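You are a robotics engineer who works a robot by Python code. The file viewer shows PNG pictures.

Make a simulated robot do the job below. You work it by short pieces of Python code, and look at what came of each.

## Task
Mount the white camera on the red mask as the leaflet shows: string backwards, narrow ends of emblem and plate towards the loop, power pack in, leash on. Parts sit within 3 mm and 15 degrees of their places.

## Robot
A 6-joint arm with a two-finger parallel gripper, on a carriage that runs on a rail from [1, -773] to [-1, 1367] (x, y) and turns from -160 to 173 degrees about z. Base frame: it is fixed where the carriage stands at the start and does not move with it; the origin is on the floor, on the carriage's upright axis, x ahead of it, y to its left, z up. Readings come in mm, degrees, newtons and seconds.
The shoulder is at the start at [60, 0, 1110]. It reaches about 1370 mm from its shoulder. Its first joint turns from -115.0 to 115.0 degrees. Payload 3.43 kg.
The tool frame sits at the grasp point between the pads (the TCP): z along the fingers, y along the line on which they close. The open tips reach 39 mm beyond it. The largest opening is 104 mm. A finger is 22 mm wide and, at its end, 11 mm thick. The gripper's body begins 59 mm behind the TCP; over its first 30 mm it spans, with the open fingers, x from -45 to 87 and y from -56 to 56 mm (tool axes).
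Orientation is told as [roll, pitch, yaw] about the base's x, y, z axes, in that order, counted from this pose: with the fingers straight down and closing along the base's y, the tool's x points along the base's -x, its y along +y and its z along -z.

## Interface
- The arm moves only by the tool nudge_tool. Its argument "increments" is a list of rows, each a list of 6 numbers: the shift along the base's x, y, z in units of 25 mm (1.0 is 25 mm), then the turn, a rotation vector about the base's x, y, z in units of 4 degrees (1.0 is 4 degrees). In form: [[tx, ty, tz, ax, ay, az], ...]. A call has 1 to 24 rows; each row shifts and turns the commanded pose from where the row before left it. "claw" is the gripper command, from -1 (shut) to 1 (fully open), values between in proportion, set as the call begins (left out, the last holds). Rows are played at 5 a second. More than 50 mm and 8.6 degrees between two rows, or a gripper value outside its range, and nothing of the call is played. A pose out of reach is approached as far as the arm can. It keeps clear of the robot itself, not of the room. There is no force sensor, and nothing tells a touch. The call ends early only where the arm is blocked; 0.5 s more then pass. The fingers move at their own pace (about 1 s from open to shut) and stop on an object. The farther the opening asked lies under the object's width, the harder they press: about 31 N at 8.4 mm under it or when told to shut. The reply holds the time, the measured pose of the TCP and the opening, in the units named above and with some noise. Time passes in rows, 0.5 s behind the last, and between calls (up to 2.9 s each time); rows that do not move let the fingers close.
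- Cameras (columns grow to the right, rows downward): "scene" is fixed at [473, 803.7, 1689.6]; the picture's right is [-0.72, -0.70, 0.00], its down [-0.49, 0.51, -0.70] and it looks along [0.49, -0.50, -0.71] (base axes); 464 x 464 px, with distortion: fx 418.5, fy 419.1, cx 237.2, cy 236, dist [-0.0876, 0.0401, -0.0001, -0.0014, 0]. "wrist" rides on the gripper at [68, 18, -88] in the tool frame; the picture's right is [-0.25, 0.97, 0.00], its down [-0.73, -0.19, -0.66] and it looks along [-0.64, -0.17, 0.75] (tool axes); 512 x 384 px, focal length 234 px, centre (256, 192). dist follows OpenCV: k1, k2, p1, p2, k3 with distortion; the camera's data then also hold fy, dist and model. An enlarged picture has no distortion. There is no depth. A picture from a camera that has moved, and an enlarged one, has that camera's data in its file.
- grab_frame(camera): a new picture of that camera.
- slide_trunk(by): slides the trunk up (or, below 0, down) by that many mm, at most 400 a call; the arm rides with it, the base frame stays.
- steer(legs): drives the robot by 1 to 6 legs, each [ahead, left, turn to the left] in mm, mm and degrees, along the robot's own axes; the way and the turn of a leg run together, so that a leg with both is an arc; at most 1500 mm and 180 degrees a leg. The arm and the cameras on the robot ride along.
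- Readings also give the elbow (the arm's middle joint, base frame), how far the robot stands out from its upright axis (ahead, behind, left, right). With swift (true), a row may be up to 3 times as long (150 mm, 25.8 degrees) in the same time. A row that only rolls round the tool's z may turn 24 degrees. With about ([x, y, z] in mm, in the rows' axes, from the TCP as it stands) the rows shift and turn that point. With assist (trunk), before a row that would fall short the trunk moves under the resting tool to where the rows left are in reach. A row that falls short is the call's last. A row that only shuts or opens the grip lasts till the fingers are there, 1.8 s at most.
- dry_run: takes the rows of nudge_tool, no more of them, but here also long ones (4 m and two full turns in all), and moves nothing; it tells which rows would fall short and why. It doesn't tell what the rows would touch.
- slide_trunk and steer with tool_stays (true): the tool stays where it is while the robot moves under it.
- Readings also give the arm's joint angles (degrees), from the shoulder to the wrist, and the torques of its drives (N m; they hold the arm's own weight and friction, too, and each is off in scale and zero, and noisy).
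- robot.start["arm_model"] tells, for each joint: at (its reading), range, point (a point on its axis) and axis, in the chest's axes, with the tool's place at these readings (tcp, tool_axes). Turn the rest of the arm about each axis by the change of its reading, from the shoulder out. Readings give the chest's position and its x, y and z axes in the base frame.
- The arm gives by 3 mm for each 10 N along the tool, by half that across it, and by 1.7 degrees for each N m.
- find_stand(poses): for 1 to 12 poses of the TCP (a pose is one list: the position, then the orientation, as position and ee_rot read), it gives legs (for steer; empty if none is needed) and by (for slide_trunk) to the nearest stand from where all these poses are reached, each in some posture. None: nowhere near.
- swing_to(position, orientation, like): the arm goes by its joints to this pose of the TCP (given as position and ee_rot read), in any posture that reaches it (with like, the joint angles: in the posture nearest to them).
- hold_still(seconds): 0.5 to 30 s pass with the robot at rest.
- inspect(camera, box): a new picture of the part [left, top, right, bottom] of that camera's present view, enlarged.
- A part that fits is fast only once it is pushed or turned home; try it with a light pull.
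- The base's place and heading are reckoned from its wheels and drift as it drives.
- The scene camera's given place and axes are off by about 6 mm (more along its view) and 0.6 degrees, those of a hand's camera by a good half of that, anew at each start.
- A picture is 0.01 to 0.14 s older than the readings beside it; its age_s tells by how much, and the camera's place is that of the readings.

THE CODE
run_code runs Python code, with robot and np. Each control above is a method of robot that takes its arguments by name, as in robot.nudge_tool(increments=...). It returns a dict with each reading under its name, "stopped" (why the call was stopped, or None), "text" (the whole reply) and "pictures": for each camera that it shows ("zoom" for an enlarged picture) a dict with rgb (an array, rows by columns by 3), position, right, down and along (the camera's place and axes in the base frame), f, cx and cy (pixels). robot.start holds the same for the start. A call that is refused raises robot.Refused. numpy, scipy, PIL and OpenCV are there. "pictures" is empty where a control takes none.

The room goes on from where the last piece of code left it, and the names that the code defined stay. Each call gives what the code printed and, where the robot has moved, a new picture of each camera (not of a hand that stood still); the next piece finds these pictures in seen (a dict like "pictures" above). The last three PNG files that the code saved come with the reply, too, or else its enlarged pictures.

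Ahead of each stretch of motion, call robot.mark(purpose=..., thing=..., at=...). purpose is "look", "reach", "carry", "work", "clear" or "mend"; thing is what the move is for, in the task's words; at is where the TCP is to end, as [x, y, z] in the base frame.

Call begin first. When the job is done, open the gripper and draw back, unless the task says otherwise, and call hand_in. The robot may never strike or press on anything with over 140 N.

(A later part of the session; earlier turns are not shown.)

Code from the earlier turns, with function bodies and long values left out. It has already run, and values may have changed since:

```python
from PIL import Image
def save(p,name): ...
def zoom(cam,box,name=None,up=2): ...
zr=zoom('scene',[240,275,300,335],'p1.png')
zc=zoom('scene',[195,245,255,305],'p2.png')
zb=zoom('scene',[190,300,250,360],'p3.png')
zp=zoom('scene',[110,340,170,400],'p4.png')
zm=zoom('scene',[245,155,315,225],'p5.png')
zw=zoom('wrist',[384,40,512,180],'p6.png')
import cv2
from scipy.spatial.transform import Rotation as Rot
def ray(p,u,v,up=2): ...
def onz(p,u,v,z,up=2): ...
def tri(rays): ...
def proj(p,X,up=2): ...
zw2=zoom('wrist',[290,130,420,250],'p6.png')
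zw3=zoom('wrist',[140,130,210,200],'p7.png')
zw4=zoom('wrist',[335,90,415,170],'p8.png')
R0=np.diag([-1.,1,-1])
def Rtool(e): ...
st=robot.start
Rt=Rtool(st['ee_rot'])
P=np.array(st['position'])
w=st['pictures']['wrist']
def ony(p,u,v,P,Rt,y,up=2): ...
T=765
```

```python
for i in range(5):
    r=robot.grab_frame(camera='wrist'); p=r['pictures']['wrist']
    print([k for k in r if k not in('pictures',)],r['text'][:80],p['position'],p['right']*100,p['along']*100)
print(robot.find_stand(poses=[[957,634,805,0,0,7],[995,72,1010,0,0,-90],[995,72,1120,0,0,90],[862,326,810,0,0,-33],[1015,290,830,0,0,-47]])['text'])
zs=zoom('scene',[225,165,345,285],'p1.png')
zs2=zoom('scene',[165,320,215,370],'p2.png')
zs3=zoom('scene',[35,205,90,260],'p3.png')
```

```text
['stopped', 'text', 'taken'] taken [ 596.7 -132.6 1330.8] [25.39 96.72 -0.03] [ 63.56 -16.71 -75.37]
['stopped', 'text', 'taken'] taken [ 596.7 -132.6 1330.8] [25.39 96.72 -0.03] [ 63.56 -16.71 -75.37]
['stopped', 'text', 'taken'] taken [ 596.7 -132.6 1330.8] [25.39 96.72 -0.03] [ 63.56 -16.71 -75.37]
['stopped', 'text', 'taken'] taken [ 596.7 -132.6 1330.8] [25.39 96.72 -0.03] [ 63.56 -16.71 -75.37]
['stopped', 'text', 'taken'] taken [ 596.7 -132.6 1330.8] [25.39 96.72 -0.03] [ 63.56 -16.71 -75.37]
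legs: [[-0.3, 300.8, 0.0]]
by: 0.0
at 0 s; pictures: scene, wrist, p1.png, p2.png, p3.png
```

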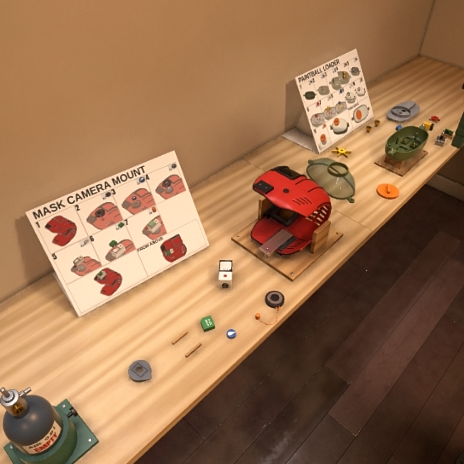

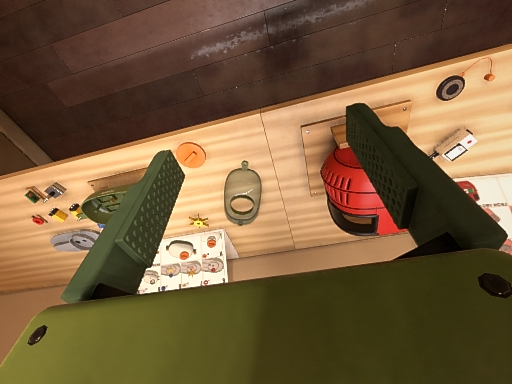

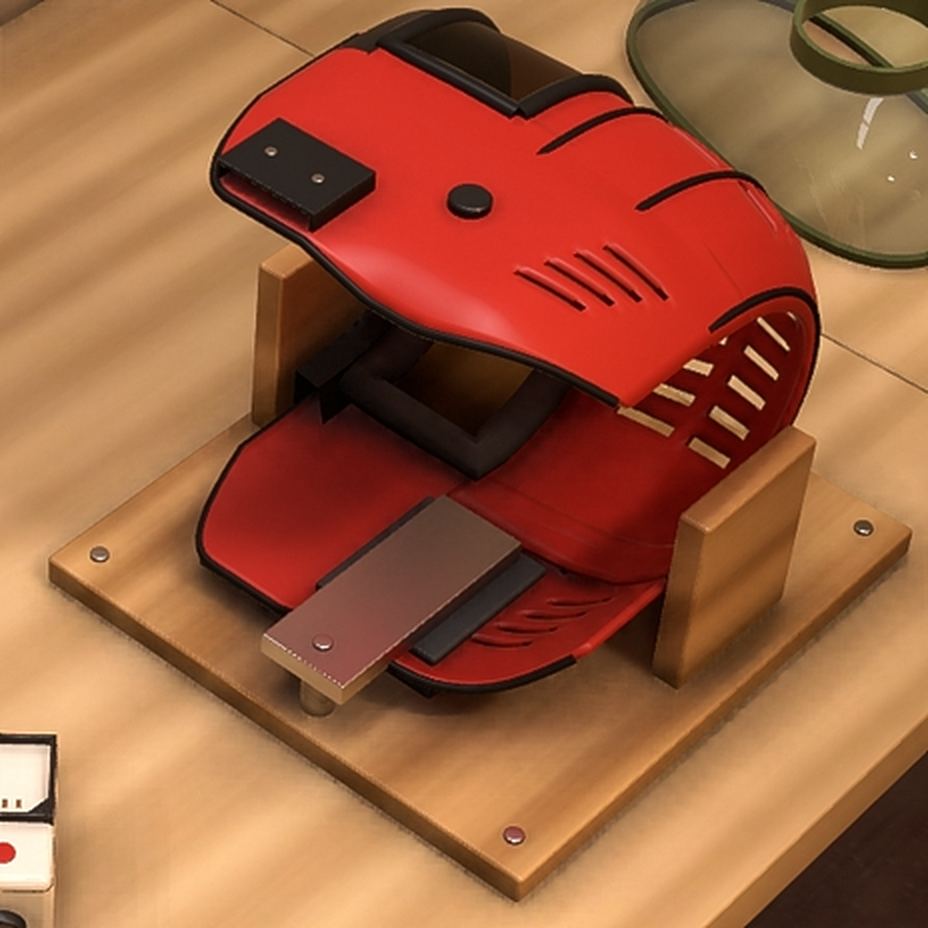

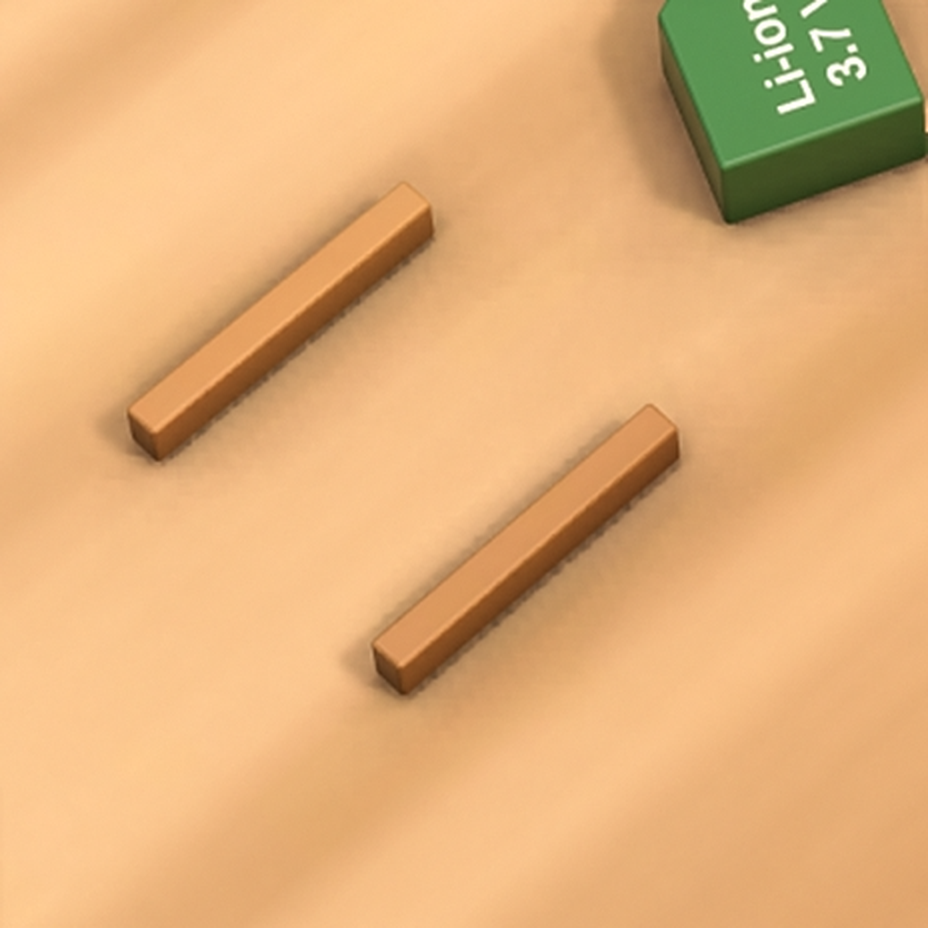

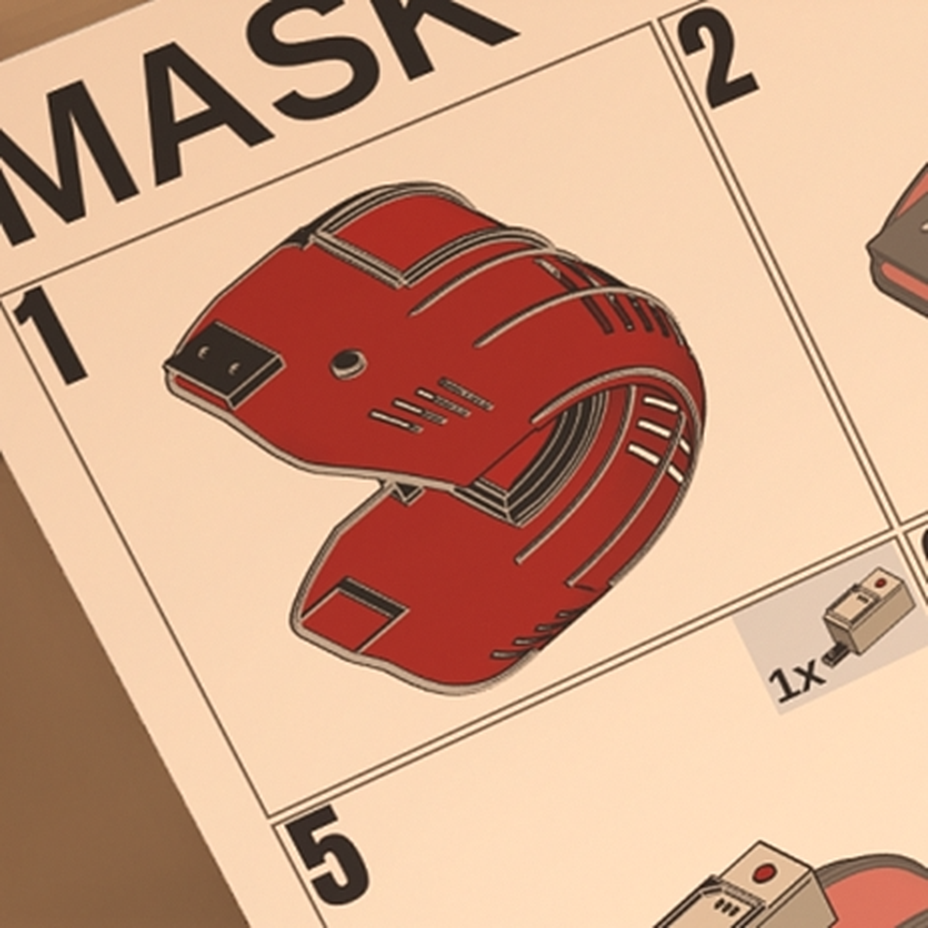

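```python
def rows_to(p0,y0,p1,y1,n=1):
    d=(np.array(p1,float)-np.array(p0,float))/25/n
    return [[*map(float,d),0.,0.,float((y1-y0)/4/n)]]*n
P0=[666,-151,1243]
for tgt,y in (([957,634,815],7),([957,634,1100],7),([995,72,1150],90),([995,72,1020],-90),([1015,290,840],-47)):
    r=robot.dry_run(increments=rows_to(P0,0,tgt,y,6)); print(tgt,r['text'])
B=[onz(zs,*q,T+12) for q in[(48,558),(518,880),(911,536)]]
print(B,np.degrees(np.arctan2(*(B[0]-B[1])[1::-1])),np.degrees(np.arctan2(*(B[1]-B[2])[1::-1])))
C=[onz(zm,*q,978) for q in[(216,332),(382,424),(275,499),(110,402)]]
print(C,np.degrees(np.arctan2(*(C[0]-C[1])[1::-1])),np.degrees(np.arctan2(*(C[2]-C[1])[1::-1])),onz(zm,543,469,974))
```

```text
[957, 634, 815] would fall short: row 4, 5, 6 (row 4: the arm would meet the robot's body; short by 86.0 mm and 1.0 degrees; no clear posture reaches the last pose from here; with assist the robot looks for a place from which the rows are in reach)
[957, 634, 1100] would fall short: row 4, 5, 6 (row 4: the arm would meet the robot's body; short by 76.0 mm and 0.0 degrees; no clear posture reaches the last pose from here; with assist the robot looks for a place from which the rows are in reach)
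[995, 72, 1150] every row is in reach
[995, 72, 1020] every row is in reach
[1015, 290, 840] every row is in reach
[array([1111.29,  172.14,  777.  ]), array([873.38, 169.9 , 777.  ]), array([871.09, -78.1 , 777.  ])] 0.5391309671720562 89.47197453484722
[array([1067.08,   95.35,  978.  ]), array([1022.07,   94.48,  978.  ]), array([1021.87,  128.  ,  978.  ]), array([1067.15,  128.12,  978.  ])] 1.1036156308211895 90.35159397942579 [991.88  78.68 974.  ]
at 0 s; pictures: scene, wrist
```

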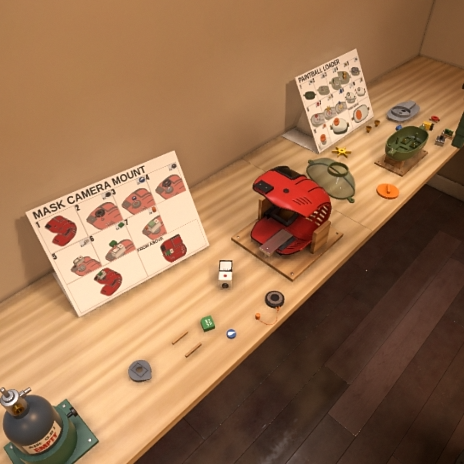

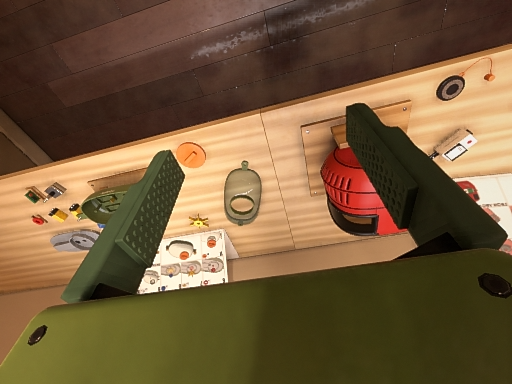

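```python
for dy in (300,360):
  for tgt,y in (([957,634,815],7),([957,634,1000],7),([992,79,1150],90),([992,79,1020],-90),([992,79,1020],90),([1015,290,840],-47),([862,326,815],-33),([875,410,815],65),([938,432,815],157)):
    t=np.array(tgt,float)-[0,dy,0]
    r=robot.dry_run(increments=rows_to(P0,0,t,y,8)); print(dy,tgt,y,r['text'][:150])
```

```text
300 [957, 634, 815] 7 every row is in reach
300 [957, 634, 1000] 7 every row is in reach
300 [992, 79, 1150] 90 every row is in reach
300 [992, 79, 1020] -90 every row is in reach
300 [992, 79, 1020] 90 every row is in reach
300 [1015, 290, 840] -47 every row is in reach
300 [862, 326, 815] -33 every row is in reach
300 [875, 410, 815] 65 every row is in reach
300 [938, 432, 815] 157 every row is in reach
360 [957, 634, 815] 7 every row is in reach
360 [957, 634, 1000] 7 every row is in reach
360 [992, 79, 1150] 90 every row is in reach
360 [992, 79, 1020] -90 every row is in reach
360 [992, 79, 1020] 90 every row is in reach
360 [1015, 290, 840] -47 every row is in reach
360 [862, 326, 815] -33 every row is in reach
360 [875, 410, 815] 65 every row is in reach
360 [938, 432, 815] 157 every row is in reach
at 0 s; pictures: scene, wrist
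```

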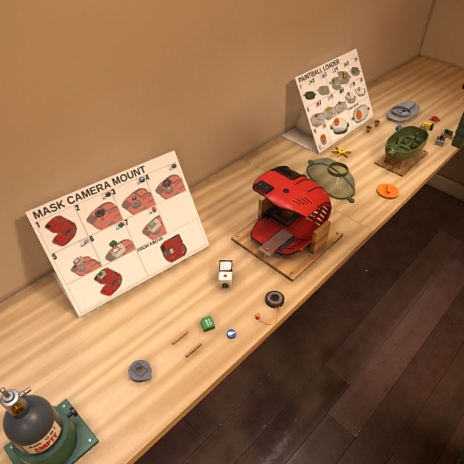

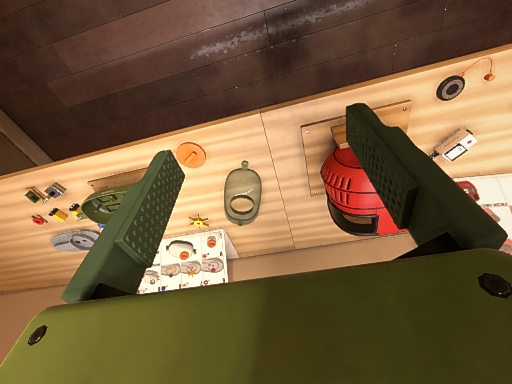

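```python
robot.mark(purpose='reach',thing='leash cap',at=[666,179,1243])
r=robot.steer(legs=[[0,330,0]])
print(r['text']); print(r['pictures'].keys())
last=r
```

```text
clock: 2.4
position: [666.4, 180.6, 1242.3]
ee_rot: [0.1, 0.1, 0.0]
gripper_width: 103.9
joint angles: [14.0, 18.7, 0.0, 116.1, 0.0, 45.2, -14.0]
joint torques: [-0.12, -43.22, 0.47, -12.6, 0.01, 0.14, 0.31]
elbow: [315.9, 266.7, 1748.4]
trunk travel left (down, up): [-725.0, 265.0]
robot x, y, heading: [0.2, 327.2, -0.3]
stands out: [734.0, 290.0, 1267.0, 1333.0]
chest position: [-0.7, 329.9, 1110.0]
chest axes: [[1.0, 0.0017, 0.0], [-0.0017, 1.0, 0.0001], [0.0, -0.0001, 1.0]]
dict_keys([])
at 2 s; pictures: scene, wrist
```

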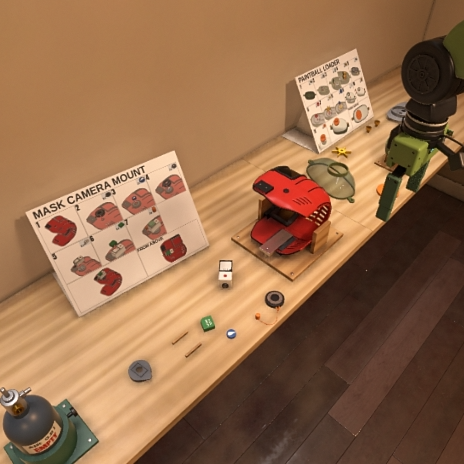

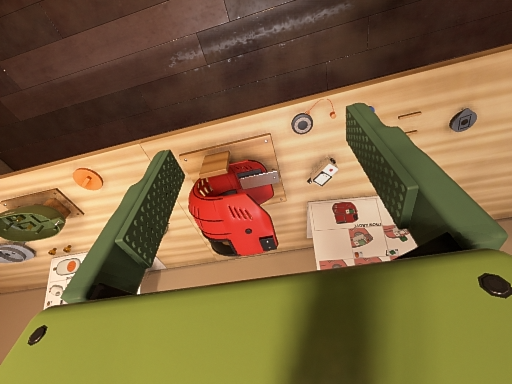

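```python
g1=zoom('scene',[365,110,465,230],'p1.png')
w1a=zoom('wrist',[200,170,300,260],'p2.png')
w1b=zoom('wrist',[265,90,365,195],'p3.png')
print({k:v for k,v in w1a.items() if k!='rgb'})
P1=np.array(last['position']);R1=Rtool(last['ee_rot'])
print(R1.T@(w1a['position']-P1))
```

```text
Traceback (most recent call last):
  File "code12", line 1, in <module>
    g1=zoom('scene',[365,110,465,230],'p1.png')
  File "code2", line 2, in zoom
    r=robot.inspect(camera=cam,box=box); z=r['pictures']['zoom']
Refused: 465 is not a number from 0 to 464
at 2 s; pictures: none, as the robot has not moved
```

```python
g1=zoom('scene',[354,115,464,225],'p1.png')
w1a=zoom('wrist',[200,170,300,260],'p2.png')
w1b=zoom('wrist',[265,90,365,195],'p3.png')
print({k:v for k,v in w1a.items() if k!='rgb'})
P1=np.array(last['position']);R1=Rtool(last['ee_rot'])
print(R1.T@(w1a['position']-P1))
```

```text
{'position': array([ 597.1,  197. , 1329.1]), 'right': array([ 0.25,  0.97, -0.  ]), 'down': array([ 0.73, -0.19,  0.66]), 'along': array([ 0.64, -0.17, -0.75]), 'f': 997.7, 'cx': 281.6, 'cy': 93.9, 'age_s': 0.095}
[ 69.45  16.55 -86.65]
at 2 s; pictures: p1.png, p2.png, p3.png
```

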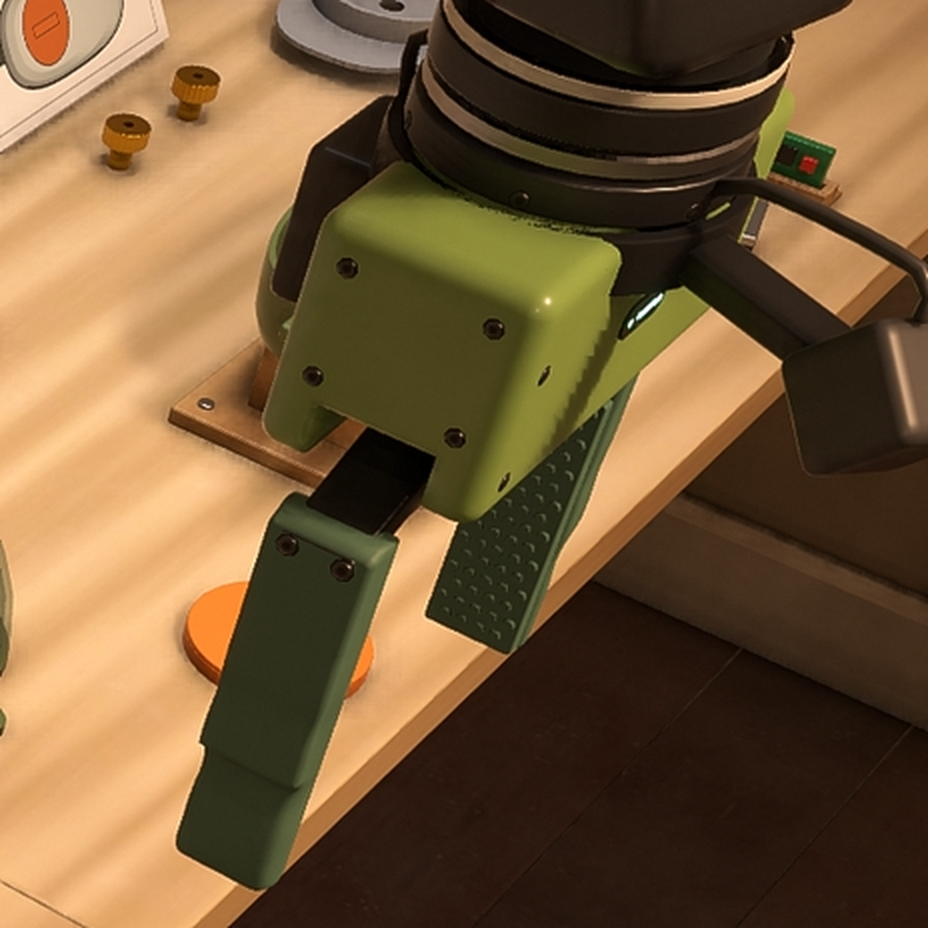

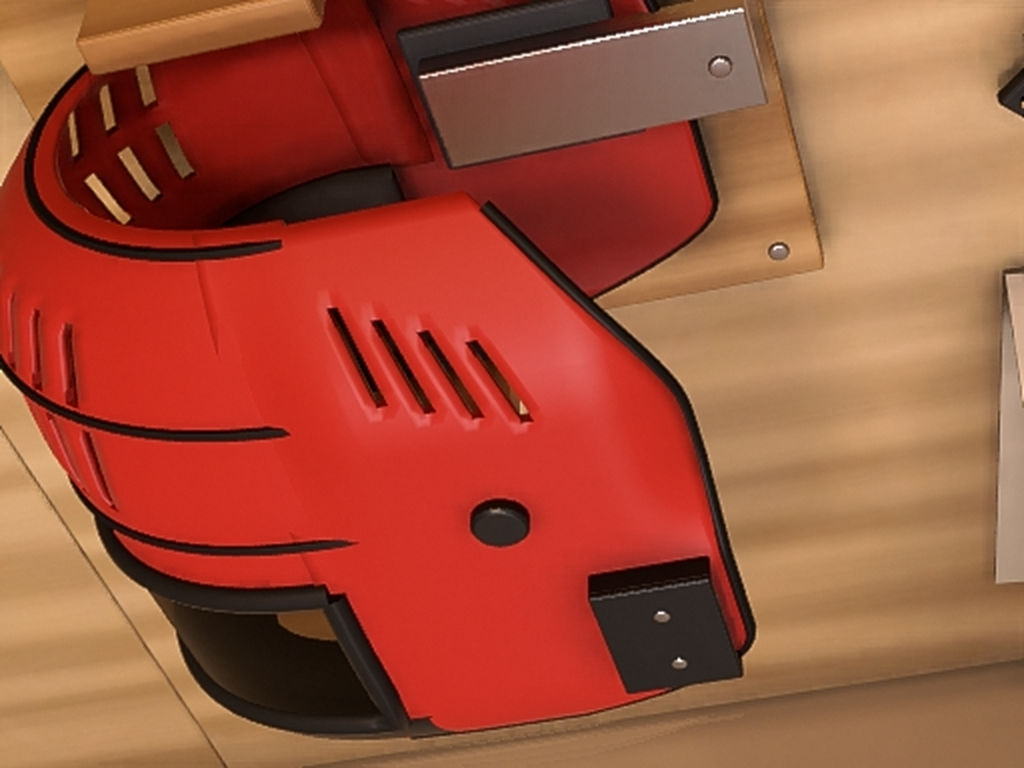

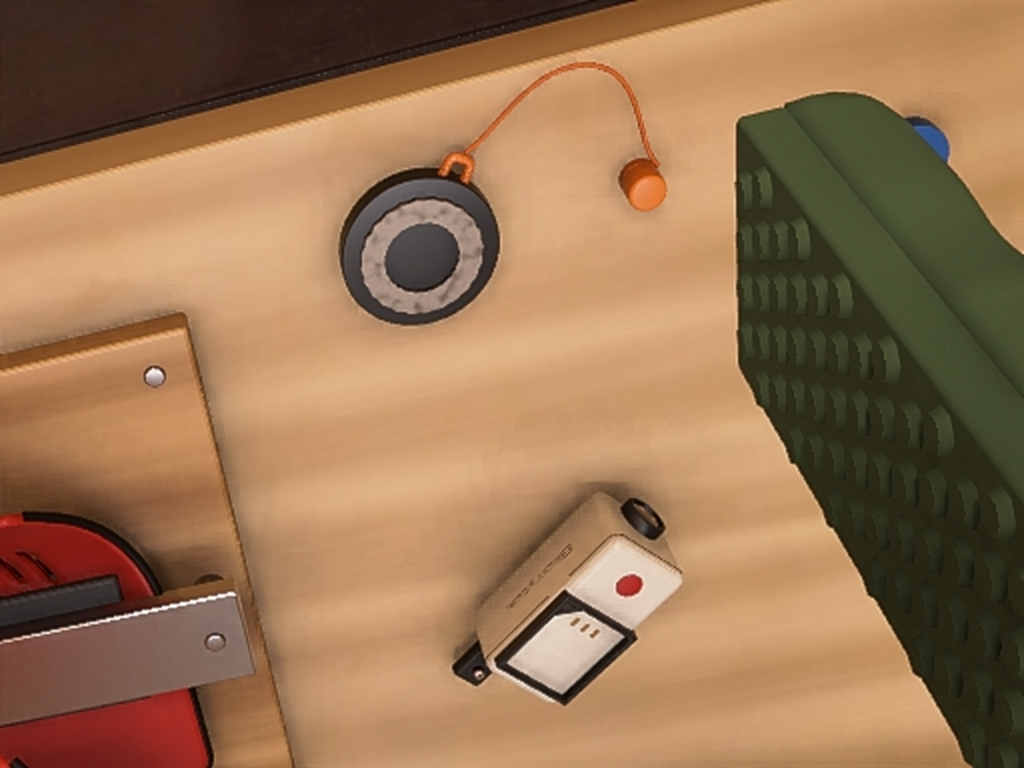

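```python
cmd=np.array([665.8,179.3,1242.8,0.0])   # x,y,z,yaw as commanded
LOG=[]
def claw_of(w): return float(np.clip(w/52.0-1,-1,1))
def plan(wps,v=44,wv=8.0,blend=40,acc=16,vend=None):
    pts=[cmd.copy()]+[np.array(w,float) for w in wps]
    k=v/wv
    S=lambda a:np.linalg.norm(a[:3])
    dense=[pts[0]]
    for i in range(1,len(pts)-1):
        a,b,c=pts[i-1],pts[i],pts[i+1]
        la,lc=max(S(b-a),1e-6),max(S(c-b),1e-6)
        bl=blend[i-1] if hasattr(blend,'__len__') else blend
        ra=min(bl,la*(0.5 if i>1 else 0.9)); rc=min(bl,lc*(0.5 if i<len(pts)-2 else 0.9))
        p=b+(a-b)*ra/la; q=b+(c-b)*rc/lc
        for t in np.linspace(0,1,30): dense.append((1-t)**2*p+2*t*(1-t)*b+t*t*q)
    dense.append(pts[-1]); D=np.array(dense); d=np.diff(D,axis=0)
    ds=np.maximum(np.linalg.norm(d[:,:3],axis=1),np.abs(d[:,3])*k)+1e-9
    s=np.r_[0,np.cumsum(ds)]; L=s[-1]
    n=1
    while True:
        i=np.arange(n); prof=np.minimum(np.minimum((i+0.7)*acc,(n-i-0.5)*(vend or acc)),v)
        if prof.sum()>=L: break
        n+=1
    ss=np.r_[0,np.cumsum(prof)]*L/prof.sum()
    return np.stack([np.interp(ss,s,D[:,j]) for j in range(4)],1)
def torows(Q):
    d=np.diff(Q,axis=0); return [[float(a[0]/25),float(a[1]/25),float(a[2]/25),0.,0.,float(a[3]/4)] for a in d]
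def show(r):
    print('t',r['clock'],'cmd',cmd,'meas-cmd',np.array(r['position'])-cmd[:3],'rot',r['ee_rot'],'w',r['gripper_width'],'tq',r['joint torques'],'stop',r['stopped'])
def play(rows,width=None,**kw):
    global cmd,last
    for i in range(0,len(rows),24):
        ch=rows[i:i+24]
        if width is not None: kw['claw']=claw_of(width)
        r=robot.nudge_tool(increments=ch,**kw); last=r
        a=np.sum(ch,axis=0); cmd=cmd+np.array([a[0]*25,a[1]*25,a[2]*25,a[5]*4])
        LOG.append((cmd.copy(),r['position'],r['ee_rot'],r['gripper_width'],r['joint torques'],r['chest position']))
        show(r)
        if r['stopped']: print(r['text']); break
    return r
def go(wps,width=None,swift=False,**kw):
    rows=torows(plan(wps,**kw))
    return play(rows,width,**({'swift':True} if swift else {}))
def grip(width): return play([[0.]*6],width)
print('stud',tri([ray(zm,543,469),ray(w1a,500,526)]))
print('cap',tri([ray(zr,275,609),ray(w1b,647,192)]))
print('ring',tri([ray(zr,537,349),ray(w1b,422,257)]))
robot.mark(purpose='reach',thing='leash cap',at=[863,326,880])
r=go([[850,318,960,-40],[863,326,880,-43.5]],width=40,blend=70)
print(r['text'])
```

```text
stud (array([994.63,  77.46, 980.25]), [6.679411091917056, 6.679411091916688])
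cap (array([869.25, 321.22, 773.8 ]), [3.8828337967218975, 3.882833796721997])
ring (array([875.1 , 245.94, 769.3 ]), [4.426839657594232, 4.426839657594466])
t 5.3 cmd [863.  326.  880.  -43.5] meas-cmd [0.2 1.4 0.6] rot [0.2, 0.0, -43.4] w 39.7 tq [0.24, -73.54, -0.2, -7.4, 0.0, -0.01, 0.23] stop None
clock: 5.3
position: [863.2, 327.4, 880.6]
ee_rot: [0.2, 0.0, -43.4]
gripper_width: 39.7
joint angles: [0.3, 52.2, 0.0, 103.8, 0.2, 23.8, 43.0]
joint torques: [0.24, -73.54, -0.2, -7.4, 0.0, -0.01, 0.23]
elbow: [632.1, 324.2, 1494.0]
joints allow a turn about the tool's z of: [130.0, -210.0]
trunk travel left (down, up): [-725.0, 265.0]
robot x, y, heading: [3.4, 326.9, 0.3]
stands out: [921.0, 290.0, 1267.0, 1334.0]
chest position: [-1.0, 329.5, 1110.0]
chest axes: [[1.0, 0.0017, 0.0001], [-0.0017, 1.0, 0.0001], [-0.0001, -0.0001, 1.0]]
at 5 s; pictures: scene, wrist
```

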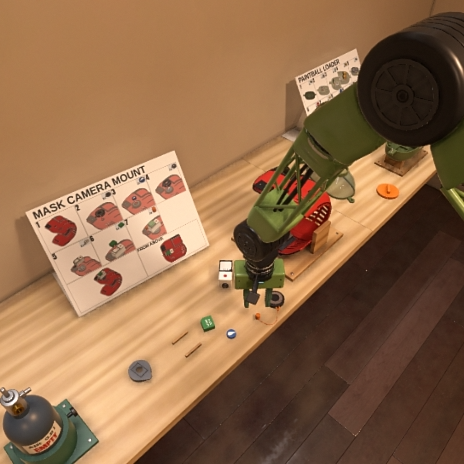

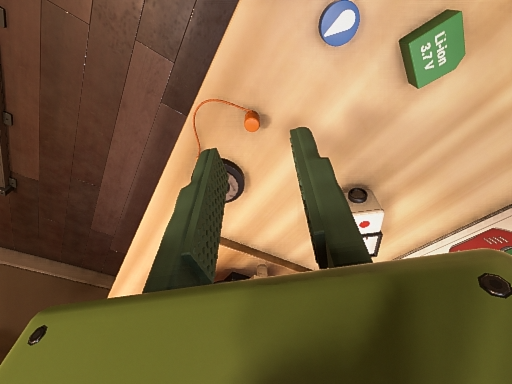

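```python
w2a=zoom('wrist',[185,90,320,200],'p1.png')
w2b=zoom('wrist',[310,0,470,100],'p2.png')
s2=zoom('scene',[230,265,295,330],'p3.png')
w2c=zoom('wrist',[320,175,410,265])
print({k:v for k,v in w2a.items() if k!='rgb'})
```

```text
{'position': array([825.3, 388. , 968.1]), 'right': array([0.85, 0.53, 0.  ]), 'down': array([ 0.4 , -0.64,  0.66]), 'along': array([ 0.35, -0.56, -0.75]), 'f': 816.3, 'cx': 268.2, 'cy': 356.1, 'age_s': 0.088}
at 5 s; pictures: p1.png, p2.png, p3.png
```

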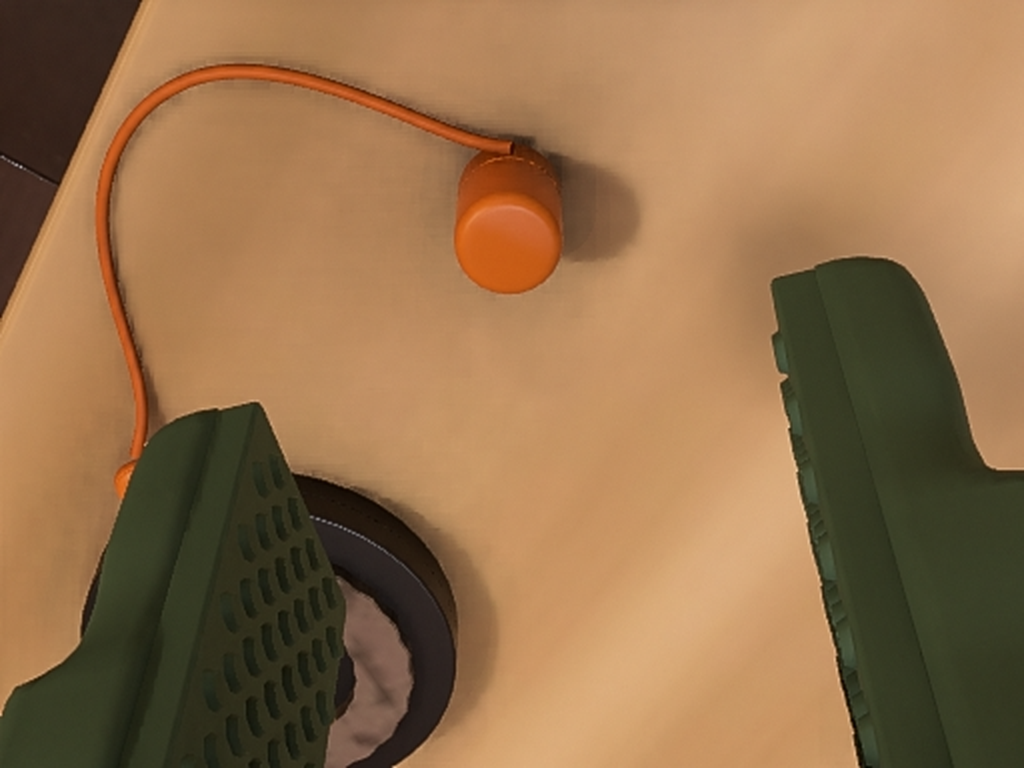

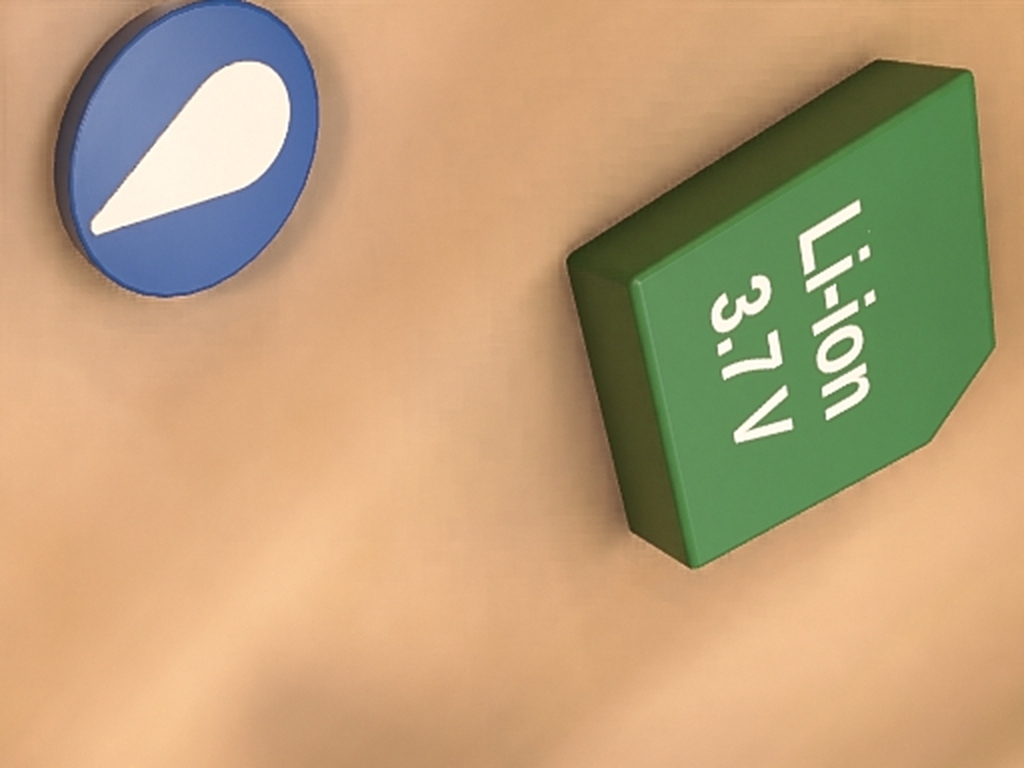

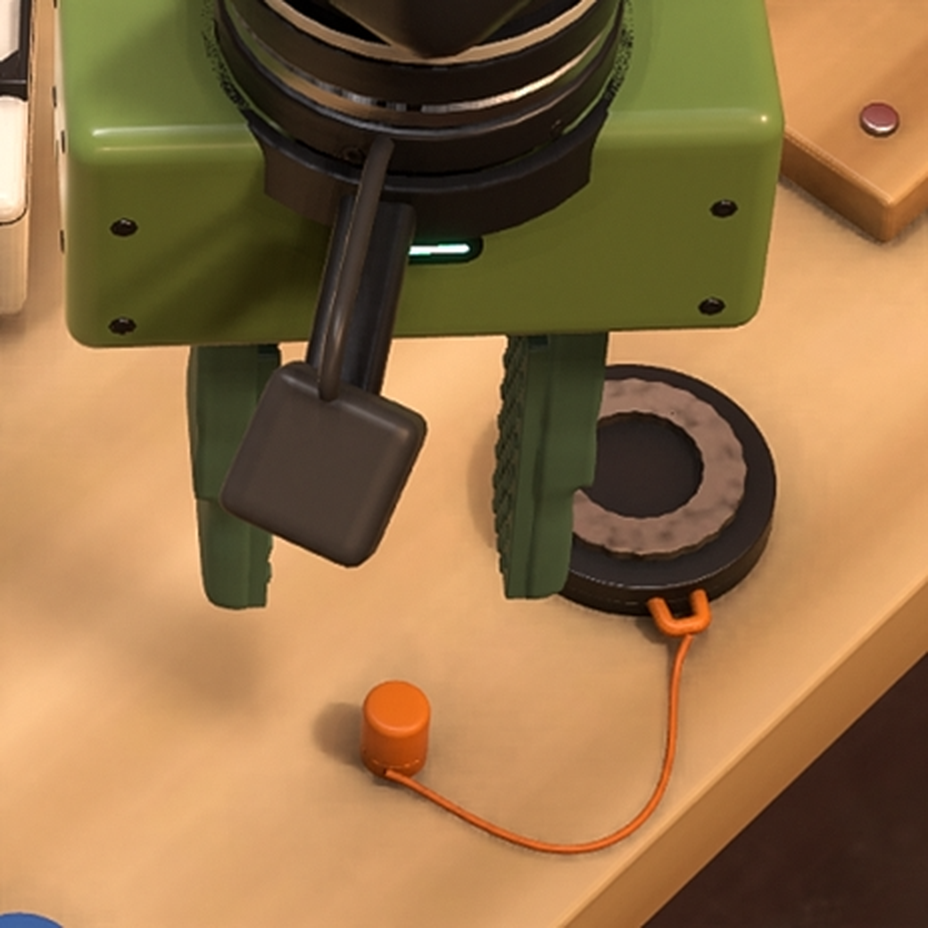

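```python
for nm,p in(('last',last['pictures'].get('wrist')),('seen',seen['wrist']),('zoom',w2a)):
    if p is None: continue
    Rr=Rtool(last['ee_rot']); print(nm,p['position'],Rr.T@(p['position']-np.array(last['position'])),100*Rr.T@p['right'],100*Rr.T@p['along'])
print(100*Rt.T@w['right'],100*Rt.T@w['along'])
Image.fromarray(w2c['rgb']).resize((1024,768),Image.LANCZOS).save('p1.png')
```

```text
seen [825.3 388.  968.1] [ 69.17  18.3  -87.44] [-25.54  96.69   0.09] [-63.51 -16.85  75.37]
zoom [825.3 388.  968.1] [ 69.17  18.3  -87.44] [-25.54  96.69   0.09] [-63.51 -16.85  75.37]
[-25.22  96.76   0.15] [-63.72 -16.73  75.23]
at 5 s; pictures: p1.png
```

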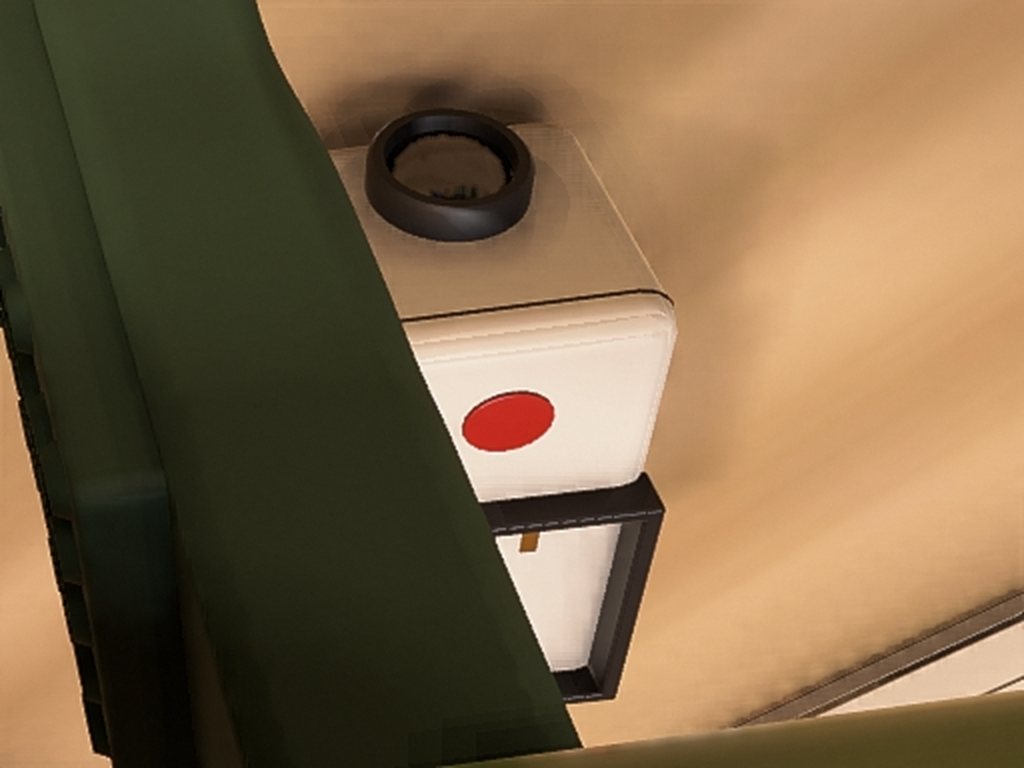

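```python
from scipy.optimize import least_squares
SC=robot.start['pictures']['scene']
def orth(M):
    U,_,Vt=np.linalg.svd(M); return U@Vt
SR0=orth(np.stack([SC['right'],SC['down'],SC['along']],1)); SP0=np.array(SC['position'],float)
MR0=orth(Rt.T@np.stack([w['right'],w['down'],w['along']],1)); MP0=np.array([69.2,18,-87.3])
VIEWS={0:(np.array([666,-151,1243,0.]),2.0,0.2),1:(np.array([665.8,179.3,1242.8,0.0]),0.5,0.08),2:(cmd.copy(),0.5,0.08)}
OBS=[]  # (cam 's'/'w', view, name, xn, yn, sigma)
def ob(cam,view,p,name,u,v,s=1.5,up=2):
    u=(u+0.5)/up-0.5; v=(v+0.5)/up-0.5
    OBS.append((cam,view,name,(u-p['cx'])/p['f'],(v-p['cy'])/p['f'],s/up/p['f']))
def obs(cam,view,p,d,s=1.5):
    for k,q in d.items(): ob(cam,view,p,k,*q,s=s)
obs('s',None,zr,dict(cap=(275,609),ring=(537,349)))
obs('s',None,zc,dict(button=(467,472),bayFL=(571,398),bayFR=(371,394),bayRL=(578,236),bayRR=(381,232)),2)
obs('s',None,zb,dict(embtip=(698,487),pk1=(320,236),pk2=(388,388),pk3=(220,447),pk4=(167,322),pk5=(190,277),pkb2=(391,437),pkb3=(226,496)),2)
obs('s',None,zm,dict(stud=(543,469),cr1=(201,388),cr2=(283,435),cl1=(216,332),cl2=(382,424),cl3=(275,499),cl4=(110,402)))
obs('s',None,zs,dict(br1=(99,554),br2=(513,835),br3=(863,527),clampr=(322,643)),1.2)
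obs('w',0,zw,dict(cap=(912,209),ring=(697,271),button=(791,559),br2=(435,379)))
obs('w',0,zw4,dict(br2=(799,184)));obs('w',0,zw2,dict(br3=(209,12)))
obs('w',1,w1a,dict(stud=(500,526),cr1=(680,663),cr2=(661,617),br1=(779,251),clampr=(720,67),cl1=(628,693),cl2=(590,596),cl3=(710,578),cl4=(743,677)))
obs('w',1,w1b,dict(cap=(647,192),ring=(422,257),button=(629,586),br2=(154,377),clampr=(215,642),bayFR=(637,637),bayRR=(565,705),bayRL=(494,660)))
obs('w',2,w2a,dict(cap=(508,243)))
obs('w',2,w2b,dict(embtip=(93,231),pk1=(695,569),pk2=(636,282),pk3=(973,72),pk4=(996,345),pk5=(930,441),pkb2=(566,262),pkb3=(877,59)),3)
obs('w',2,w2c,dict(button=(508,421),bayFR=(665,510),bayRR=(613,698)),2)
# finger corners: ('F',sx,sy,width)
ob('w',0,zw3,('F',1,-1,103.9),459,211,3); ob('w',0,zw3,('F',-1,-1,103.9),627,500,3)
ob('w',0,zw4,('F',1,1,103.9),230,157,3); ob('w',0,zw4,('F',-1,1,103.9),233,480,4)
ob('w',2,w2a,('F',1,-1,39.8),259,401,2); ob('w',2,w2a,('F',1,1,39.8),770,279,2); ob('w',2,w2a,('F',-1,-1,39.8),346,600,4)
ob('s',2,s2,('F',1,1,39.8),266,607,2); ob('s',2,s2,('F',1,-1,39.8),506,599,2)
ob('s',1,g1,('F',1,-1,103.9),508,653,3); ob('s',1,g1,('F',-1,-1,103.9),425,613,3)
rv=lambda a:Rot.from_rotvec(np.radians(a)).as_matrix()
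PTS={}; CAL={}
def toolpose(c,d=np.zeros(6),tilt=None):
    if tilt is None: tilt=CAL.get('tilt',np.zeros(2))
    return c[:3]+d[:3], rv(d[3:])@rv([0,0,c[3]])@rv([tilt[0],tilt[1],0])@R0
def BA(verbose=True):
    names=sorted({o[2] for o in OBS if isinstance(o[2],str)})
    names=[n for n in names if len({(o[0],o[1] if o[0]=='w' else 0) for o in OBS if o[2]==n})>=2]
    vs=sorted(VIEWS); O=[o for o in OBS if not isinstance(o[2],str) or o[2] in names]
    def unpack(x):
        return x[:6],x[6:12],x[12:15],x[15:17],dict(zip(vs,x[17:17+6*len(vs)].reshape(-1,6))),dict(zip(names,x[17+6*len(vs):].reshape(-1,3)))
    def cams(x):
        s,m,f,t,vd,pt=unpack(x)
        S=(SP0+s[:3],rv(s[3:])@SR0); M=(MP0+m[:3],rv(m[3:])@MR0)
        TP={v:toolpose(VIEWS[v][0],vd[v],t) for v in vs}
        W={v:(TP[v][0]+TP[v][1]@M[0],TP[v][1]@M[1]) for v in vs}
        return S,M,TP,W
    def res(x):
        s,m,f,t,vd,pt=unpack(x); S,M,TP,W=cams(x); out=[]
        for cam,v,n,xn,yn,sg in O:
            if isinstance(n,str): X=pt[n]
            else: X=TP[v][0]+TP[v][1]@np.array([n[1]*(11+f[0]),n[2]*(n[3]/2+f[1]),39+f[2]])
            C=S if cam=='s' else W[v]; q=C[1].T@(X-C[0])
            out+=[(q[0]/q[2]-xn)/sg,(q[1]/q[2]-yn)/sg]
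        out+=list(s/[7,7,7,.6,.6,.6])+list(m/[3,3,3,.4,.4,.4])+list((f-[0,.7,0])/[.7,.7,.4])+list(t/0.12)
        for v in vs: out+=list(vd[v]/np.array([VIEWS[v][1]]*3+[VIEWS[v][2]]*3))
        return np.array(out)
    x0=np.zeros(17+6*len(vs)); S,M,TP,W=cams(np.r_[x0,np.zeros(3*len(names))]); p0=[]
    for n in names:
        rs=[]
        for cam,v,nn,xn,yn,sg in O:
            if nn==n:
                C=S if cam=='s' else W[v]; d=C[1]@[xn,yn,1]; rs.append((C[0],d/np.linalg.norm(d)))
        p0+=list(tri(rs)[0])
    sol=least_squares(res,np.r_[x0,p0],loss='soft_l1',f_scale=2,x_scale='jac')
    s,m,f,t,vd,pt=unpack(sol.x); S,M,TP,W=cams(sol.x)
    sd=np.sqrt(np.diag(np.linalg.inv(sol.jac.T@sol.jac))); sds=unpack(sd)
    CAL.update(S=S,M=M,TP=TP,W=W,tilt=t,f=f); PTS.update(pt)
    rr=res(sol.x)[:2*len(O)].reshape(-1,2)
    print('scene',s,'\nmount',m,'sd',sds[1],'\nfinger',f,'tilt',t,'rms',np.sqrt((rr**2).mean()))
    for v in vs: print('view',v,vd[v])
    for o,q in zip(O,rr):
        if np.abs(q).max()>2.5: print('  big',o[:3],q)
    for n in names:
        if verbose is True or (verbose and n in verbose): print(n,pt[n],sds[5][n])
BA()
```

```text
scene [ 0.19  9.15  2.94 -0.98 -0.21 -0.21] 
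mount [ 2.99  1.    0.16  0.21 -0.08 -0.17] sd [0.68 0.5  0.89 0.19 0.17 0.18] 
finger [-1.89  1.52  0.01] tilt [0.   0.02] rms 3.4855592208520743
view 0 [ 0.41 -0.44  0.4   0.07 -0.06 -0.16]
view 1 [-0.26  0.22  0.06  0.05 -0.05 -0.  ]
view 2 [ 0.23 -0.23 -0.1   0.    0.11  0.07]
  big ('w', 1, 'bayRL') [-0.04  2.81]
  big ('w', 0, ('F', 1, -1, 103.9)) [ 1.13 16.78]
  big ('w', 0, ('F', -1, -1, 103.9)) [-7.5   2.05]
  big ('w', 0, ('F', 1, 1, 103.9)) [ 1.19 20.77]
  big ('w', 0, ('F', -1, 1, 103.9)) [0.41 3.35]
  big ('w', 2, ('F', 1, -1, 39.8)) [  7.57 -16.66]
  big ('w', 2, ('F', 1, 1, 39.8)) [ -3.35 -12.77]
  big ('w', 2, ('F', -1, -1, 39.8)) [ -0.9  -16.28]
  big ('s', 2, ('F', 1, 1, 39.8)) [-1.15  7.79]
  big ('s', 2, ('F', 1, -1, 39.8)) [1.32 7.68]
  big ('s', 1, ('F', 1, -1, 103.9)) [-2.82 -1.9 ]
bayFR [1024.61  300.6   822.41] [1.09 1.01 1.53]
bayRL [1025.05  247.39  821.14] [1.21 1.13 1.81]
bayRR [1051.32  271.98  821.97] [1.15 1.1  1.57]
br1 [1099.21  147.97  793.81] [1.71 1.42 2.22]
br2 [889.07 146.98 793.21] [0.95 0.96 1.49]
br3 [889.04 -78.44 794.89] [1.61 1.4  2.14]
button [1002.05  299.19  818.61] [0.97 0.95 1.48]
cap [864.3  317.03 791.72] [0.7  0.84 1.51]
cl1 [1063.44   94.96  999.91] [1.33 1.31 1.47]
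cl2 [1018.08   95.   1000.11] [1.22 1.19 1.41]
cl3 [1018.29  127.99  999.56] [1.14 1.13 1.33]
cl4 [1063.05  128.22 1000.2 ] [1.25 1.26 1.41]
clampr [984.46 147.36 826.07] [1.25 1.1  1.8 ]
cr1 [1052.15  112.4  1000.75] [1.26 1.25 1.42]
cr2 [1030.19  111.97 1000.54] [1.2  1.19 1.38]
embtip [873.8  391.89 784.78] [0.81 0.73 1.58]
pk1 [950.93 404.09 791.33] [0.99 0.82 1.57]
pk2 [920.48 417.4  792.09] [0.9  0.77 1.48]
pk3 [932.19 444.29 791.63] [0.93 0.8  1.43]
pk4 [956.72 433.71 791.34] [0.97 0.83 1.49]
pk5 [960.2  425.16 791.47] [0.98 0.83 1.5 ]
pkb2 [920.83 416.99 776.82] [0.92 0.78 1.55]
pkb3 [931.78 444.22 777.47] [0.94 0.81 1.48]
ring [869.19 243.59 789.73] [0.8  0.89 1.48]
stud [989.12  77.92 995.13] [1.2  1.15 1.41]
at 5 s; pictures: none, as the robot has not moved
```

```python
def BA(verbose=True):
    names=sorted({o[2] for o in OBS if isinstance(o[2],str)})
    names=[n for n in names if len({(o[0],o[1] if o[0]=='w' else 0) for o in OBS if o[2]==n})>=2]
    vs=sorted(VIEWS); O=[o for o in OBS if not isinstance(o[2],str) or o[2] in names]
    ws=sorted({o[2][3] for o in OBS if not isinstance(o[2],str)}); nw=len(ws); b=16+nw
    def unpack(x):
        return x[:6],x[6:12],x[12:14+nw],x[14+nw:b],dict(zip(vs,x[b:b+6*len(vs)].reshape(-1,6))),dict(zip(names,x[b+6*len(vs):].reshape(-1,3)))
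    def cams(x):
        s,m,f,t,vd,pt=unpack(x)
        S=(SP0+s[:3],rv(s[3:])@SR0); M=(MP0+m[:3],rv(m[3:])@MR0)
        TP={v:toolpose(VIEWS[v][0],vd[v],t) for v in vs}
        W={v:(TP[v][0]+TP[v][1]@M[0],TP[v][1]@M[1]) for v in vs}
        return S,M,TP,W
    def res(x):
        s,m,f,t,vd,pt=unpack(x); S,M,TP,W=cams(x); out=[]
        for cam,v,n,xn,yn,sg in O:
            if isinstance(n,str): X=pt[n]
            else: X=TP[v][0]+TP[v][1]@np.array([n[1]*(11+f[0]),n[2]*(n[3]/2+f[1]),39+f[2+ws.index(n[3])]])
            C=S if cam=='s' else W[v]; q=C[1].T@(X-C[0])
            out+=[(q[0]/q[2]-xn)/sg,(q[1]/q[2]-yn)/sg]
        out+=list(s/[7,7,7,.6,.6,.6])+list(m/[3,3,3,.4,.4,.4])+list((f-([0,.7]+[0]*nw))/([.7,.7]+[30]*(nw-1)+[.6]))+list(t/0.12)
        for v in vs: out+=list(vd[v]/np.array([VIEWS[v][1]]*3+[VIEWS[v][2]]*3))
        return np.array(out)
    x0=np.zeros(b+6*len(vs)); S,M,TP,W=cams(np.r_[x0,np.zeros(3*len(names))]); p0=[]
    for n in names:
        rs=[]
        for cam,v,nn,xn,yn,sg in O:
            if nn==n:
                C=S if cam=='s' else W[v]; d=C[1]@[xn,yn,1]; rs.append((C[0],d/np.linalg.norm(d)))
        p0+=list(tri(rs)[0])
    sol=least_squares(res,np.r_[x0,p0],loss='soft_l1',f_scale=2,x_scale='jac')
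    s,m,f,t,vd,pt=unpack(sol.x); S,M,TP,W=cams(sol.x)
    sd=np.sqrt(np.diag(np.linalg.inv(sol.jac.T@sol.jac))); sds=unpack(sd)
    CAL.update(S=S,M=M,TP=TP,W=W,tilt=t,f=f); PTS.update(pt)
    rr=res(sol.x)[:2*len(O)].reshape(-1,2)
    print('scene',s,'\nmount',m,'sd',sds[1],'\nfinger',f[:2],dict(zip(ws,np.round(39+f[2:],1))),'tilt',t,'rms',np.sqrt((rr**2).mean()))
    for v in vs: print('view',v,vd[v])
    for o,q in zip(O,rr):
        if np.abs(q).max()>2.5: print('  big',o[:3],q)
    for n in names:
        if verbose is True or (verbose and n in verbose): print(n,pt[n],sds[5][n])
BA()
```

```text
scene [ 4.8   2.14  2.45 -0.72 -0.2  -0.39] 
mount [ 0.91 -0.04 -0.23 -0.09 -0.01  0.09] sd [0.47 0.38 0.74 0.13 0.16 0.1 ] 
finger [-0.45  0.78] {39.8: np.float64(27.6), 103.9: np.float64(39.0)} tilt [0.02 0.01] rms 0.4170589985012569
view 0 [-0.28 -0.13 -0.26  0.03  0.08 -0.09]
view 1 [-0.04 -0.1  -0.09  0.01  0.03 -0.02]
view 2 [ 0.04  0.1   0.09 -0.02 -0.03  0.05]
  big ('w', 1, 'bayRL') [-0.04  3.02]
bayFR [1024.25  298.9   824.42] [1.01 0.8  1.32]
bayRL [1024.42  246.11  823.27] [1.14 0.94 1.63]
bayRR [1050.68  270.33  823.96] [1.06 0.87 1.36]
br1 [1098.05  146.9   795.11] [1.57 1.19 1.98]
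br2 [888.87 146.89 794.99] [0.83 0.85 1.33]
br3 [888.48 -77.82 795.06] [1.3  1.31 1.89]
button [1001.65  297.73  820.76] [0.89 0.76 1.28]
cap [864.75 316.54 794.49] [0.62 0.71 1.33]
cl1 [1062.34   93.45 1000.09] [1.23 1.03 1.34]
cl2 [1017.18   93.71 1000.37] [1.11 0.97 1.29]
cl3 [1017.45  126.56 1000.06] [1.05 0.89 1.23]
cl4 [1062.01  126.56 1000.59] [1.16 0.96 1.29]
clampr [983.75 146.73 827.5 ] [1.13 0.96 1.62]
cr1 [1051.13  110.87 1001.06] [1.16 0.97 1.29]
cr2 [1029.27  110.55 1000.89] [1.11 0.94 1.27]
embtip [874.41 390.54 788.19] [0.72 0.64 1.39]
pk1 [951.2  402.21 794.23] [0.89 0.68 1.36]
pk2 [920.96 415.52 795.1 ] [0.79 0.65 1.28]
pk3 [932.8  442.14 794.58] [0.79 0.68 1.22]
pk4 [957.15 431.57 794.26] [0.85 0.69 1.27]
pk5 [960.56 423.07 794.37] [0.87 0.69 1.28]
pkb2 [921.35 415.19 779.97] [0.81 0.67 1.34]
pkb3 [932.44 442.14 780.54] [0.81 0.69 1.26]
ring [869.32 243.16 792.34] [0.73 0.79 1.29]
stud [988.35  76.84 995.36] [1.08 0.97 1.29]
at 5 s; pictures: none, as the robot has not moved
```

```python
def cal(p,cam,c=None,view=None):
    q=dict(p)
    if cam=='s': C=CAL['S']
    elif view is not None: C=CAL['W'][view]
    else:
        TP=toolpose(cmd if c is None else c); M=CAL['M']; C=(TP[0]+TP[1]@M[0],TP[1]@M[1])
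    q['position']=C[0];q['right']=C[1][:,0];q['down']=C[1][:,1];q['along']=C[1][:,2]
    return q
def circ(c,r,n=90,a0=0,a1=360):
    a=np.radians(np.linspace(a0,a1,n)); return np.array(c,float)+np.stack([r*np.cos(a),r*np.sin(a),0*a],1)
def overlay(p,curves,name,up=2,gamma=1.0):
    im=np.asarray(p['rgb']).astype(np.uint8)
    if gamma!=1: im=(255*(im/255.)**gamma).astype(np.uint8)
    im=cv2.resize(im,None,fx=up,fy=up,interpolation=cv2.INTER_CUBIC)
    cols=[(0,255,0),(0,255,255),(255,0,255),(255,255,0),(80,160,255),(255,255,255)]
    for i,cv in enumerate(curves):
        for q in proj(p,np.atleast_2d(cv),up):
            if np.all(np.abs(q)<5000): cv2.circle(im,(int(q[0]*16),int(q[1]*16)),18,cols[i%6],-1,cv2.LINE_AA,4)
    Image.fromarray(im).save(name)
def fitcirc(pts):
    A=np.c_[2*pts[:,:2],np.ones(len(pts))]; s=np.linalg.lstsq(A,(pts[:,:2]**2).sum(1),rcond=None)[0]
    return s[:2],np.sqrt(s[2]+s[:2]@s[:2])
ZR=cal(zr,'s'); W2A=cal(w2a,'w',view=2); W1B=cal(w1b,'w',view=1)
rc=PTS['ring'];cp=PTS['cap']
cur=[circ(rc,12.3),circ(rc,20),circ([rc[0],rc[1],789],26),circ([rc[0],rc[1],780],26),circ(cp,6,30),circ([cp[0],cp[1],780],6,30)]
overlay(ZR,cur,'p1.png',gamma=0.6); overlay(W2A,cur,'p2.png',gamma=0.6); overlay(W1B,cur,'p3.png',gamma=0.6)
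lp=tri([ray(ZR,587,527),ray(W1B,459,156)]); print(lp, np.degrees(np.arctan2(*(lp[0]-rc)[1::-1])))
S_=[onz(ZR,*q,781) for q in[(592,533),(580,570),(575,620),(570,670),(553,715),(520,750),(470,765),(400,752),(330,717),(268,682)]]
print(np.array(S_),np.linalg.norm(np.diff(S_,axis=0),axis=1).sum())
```

```text
(array([842.62, 260.24, 782.67]), [0.20753822825988474, 0.20753822825973547]) 147.38943292083945
[[842.1  259.54 781.  ]
 [838.68 266.86 781.  ]
 [832.75 275.31 781.  ]
 [826.89 283.65 781.  ]
 [823.2  292.52 781.  ]
 [822.73 301.64 781.  ]
 [826.84 309.68 781.  ]
 [836.9  315.86 781.  ]
 [849.87 318.8  781.  ]
 [861.98 320.84 781.  ]] 93.74900245937398
at 5 s; pictures: p1.png, p2.png, p3.png
```

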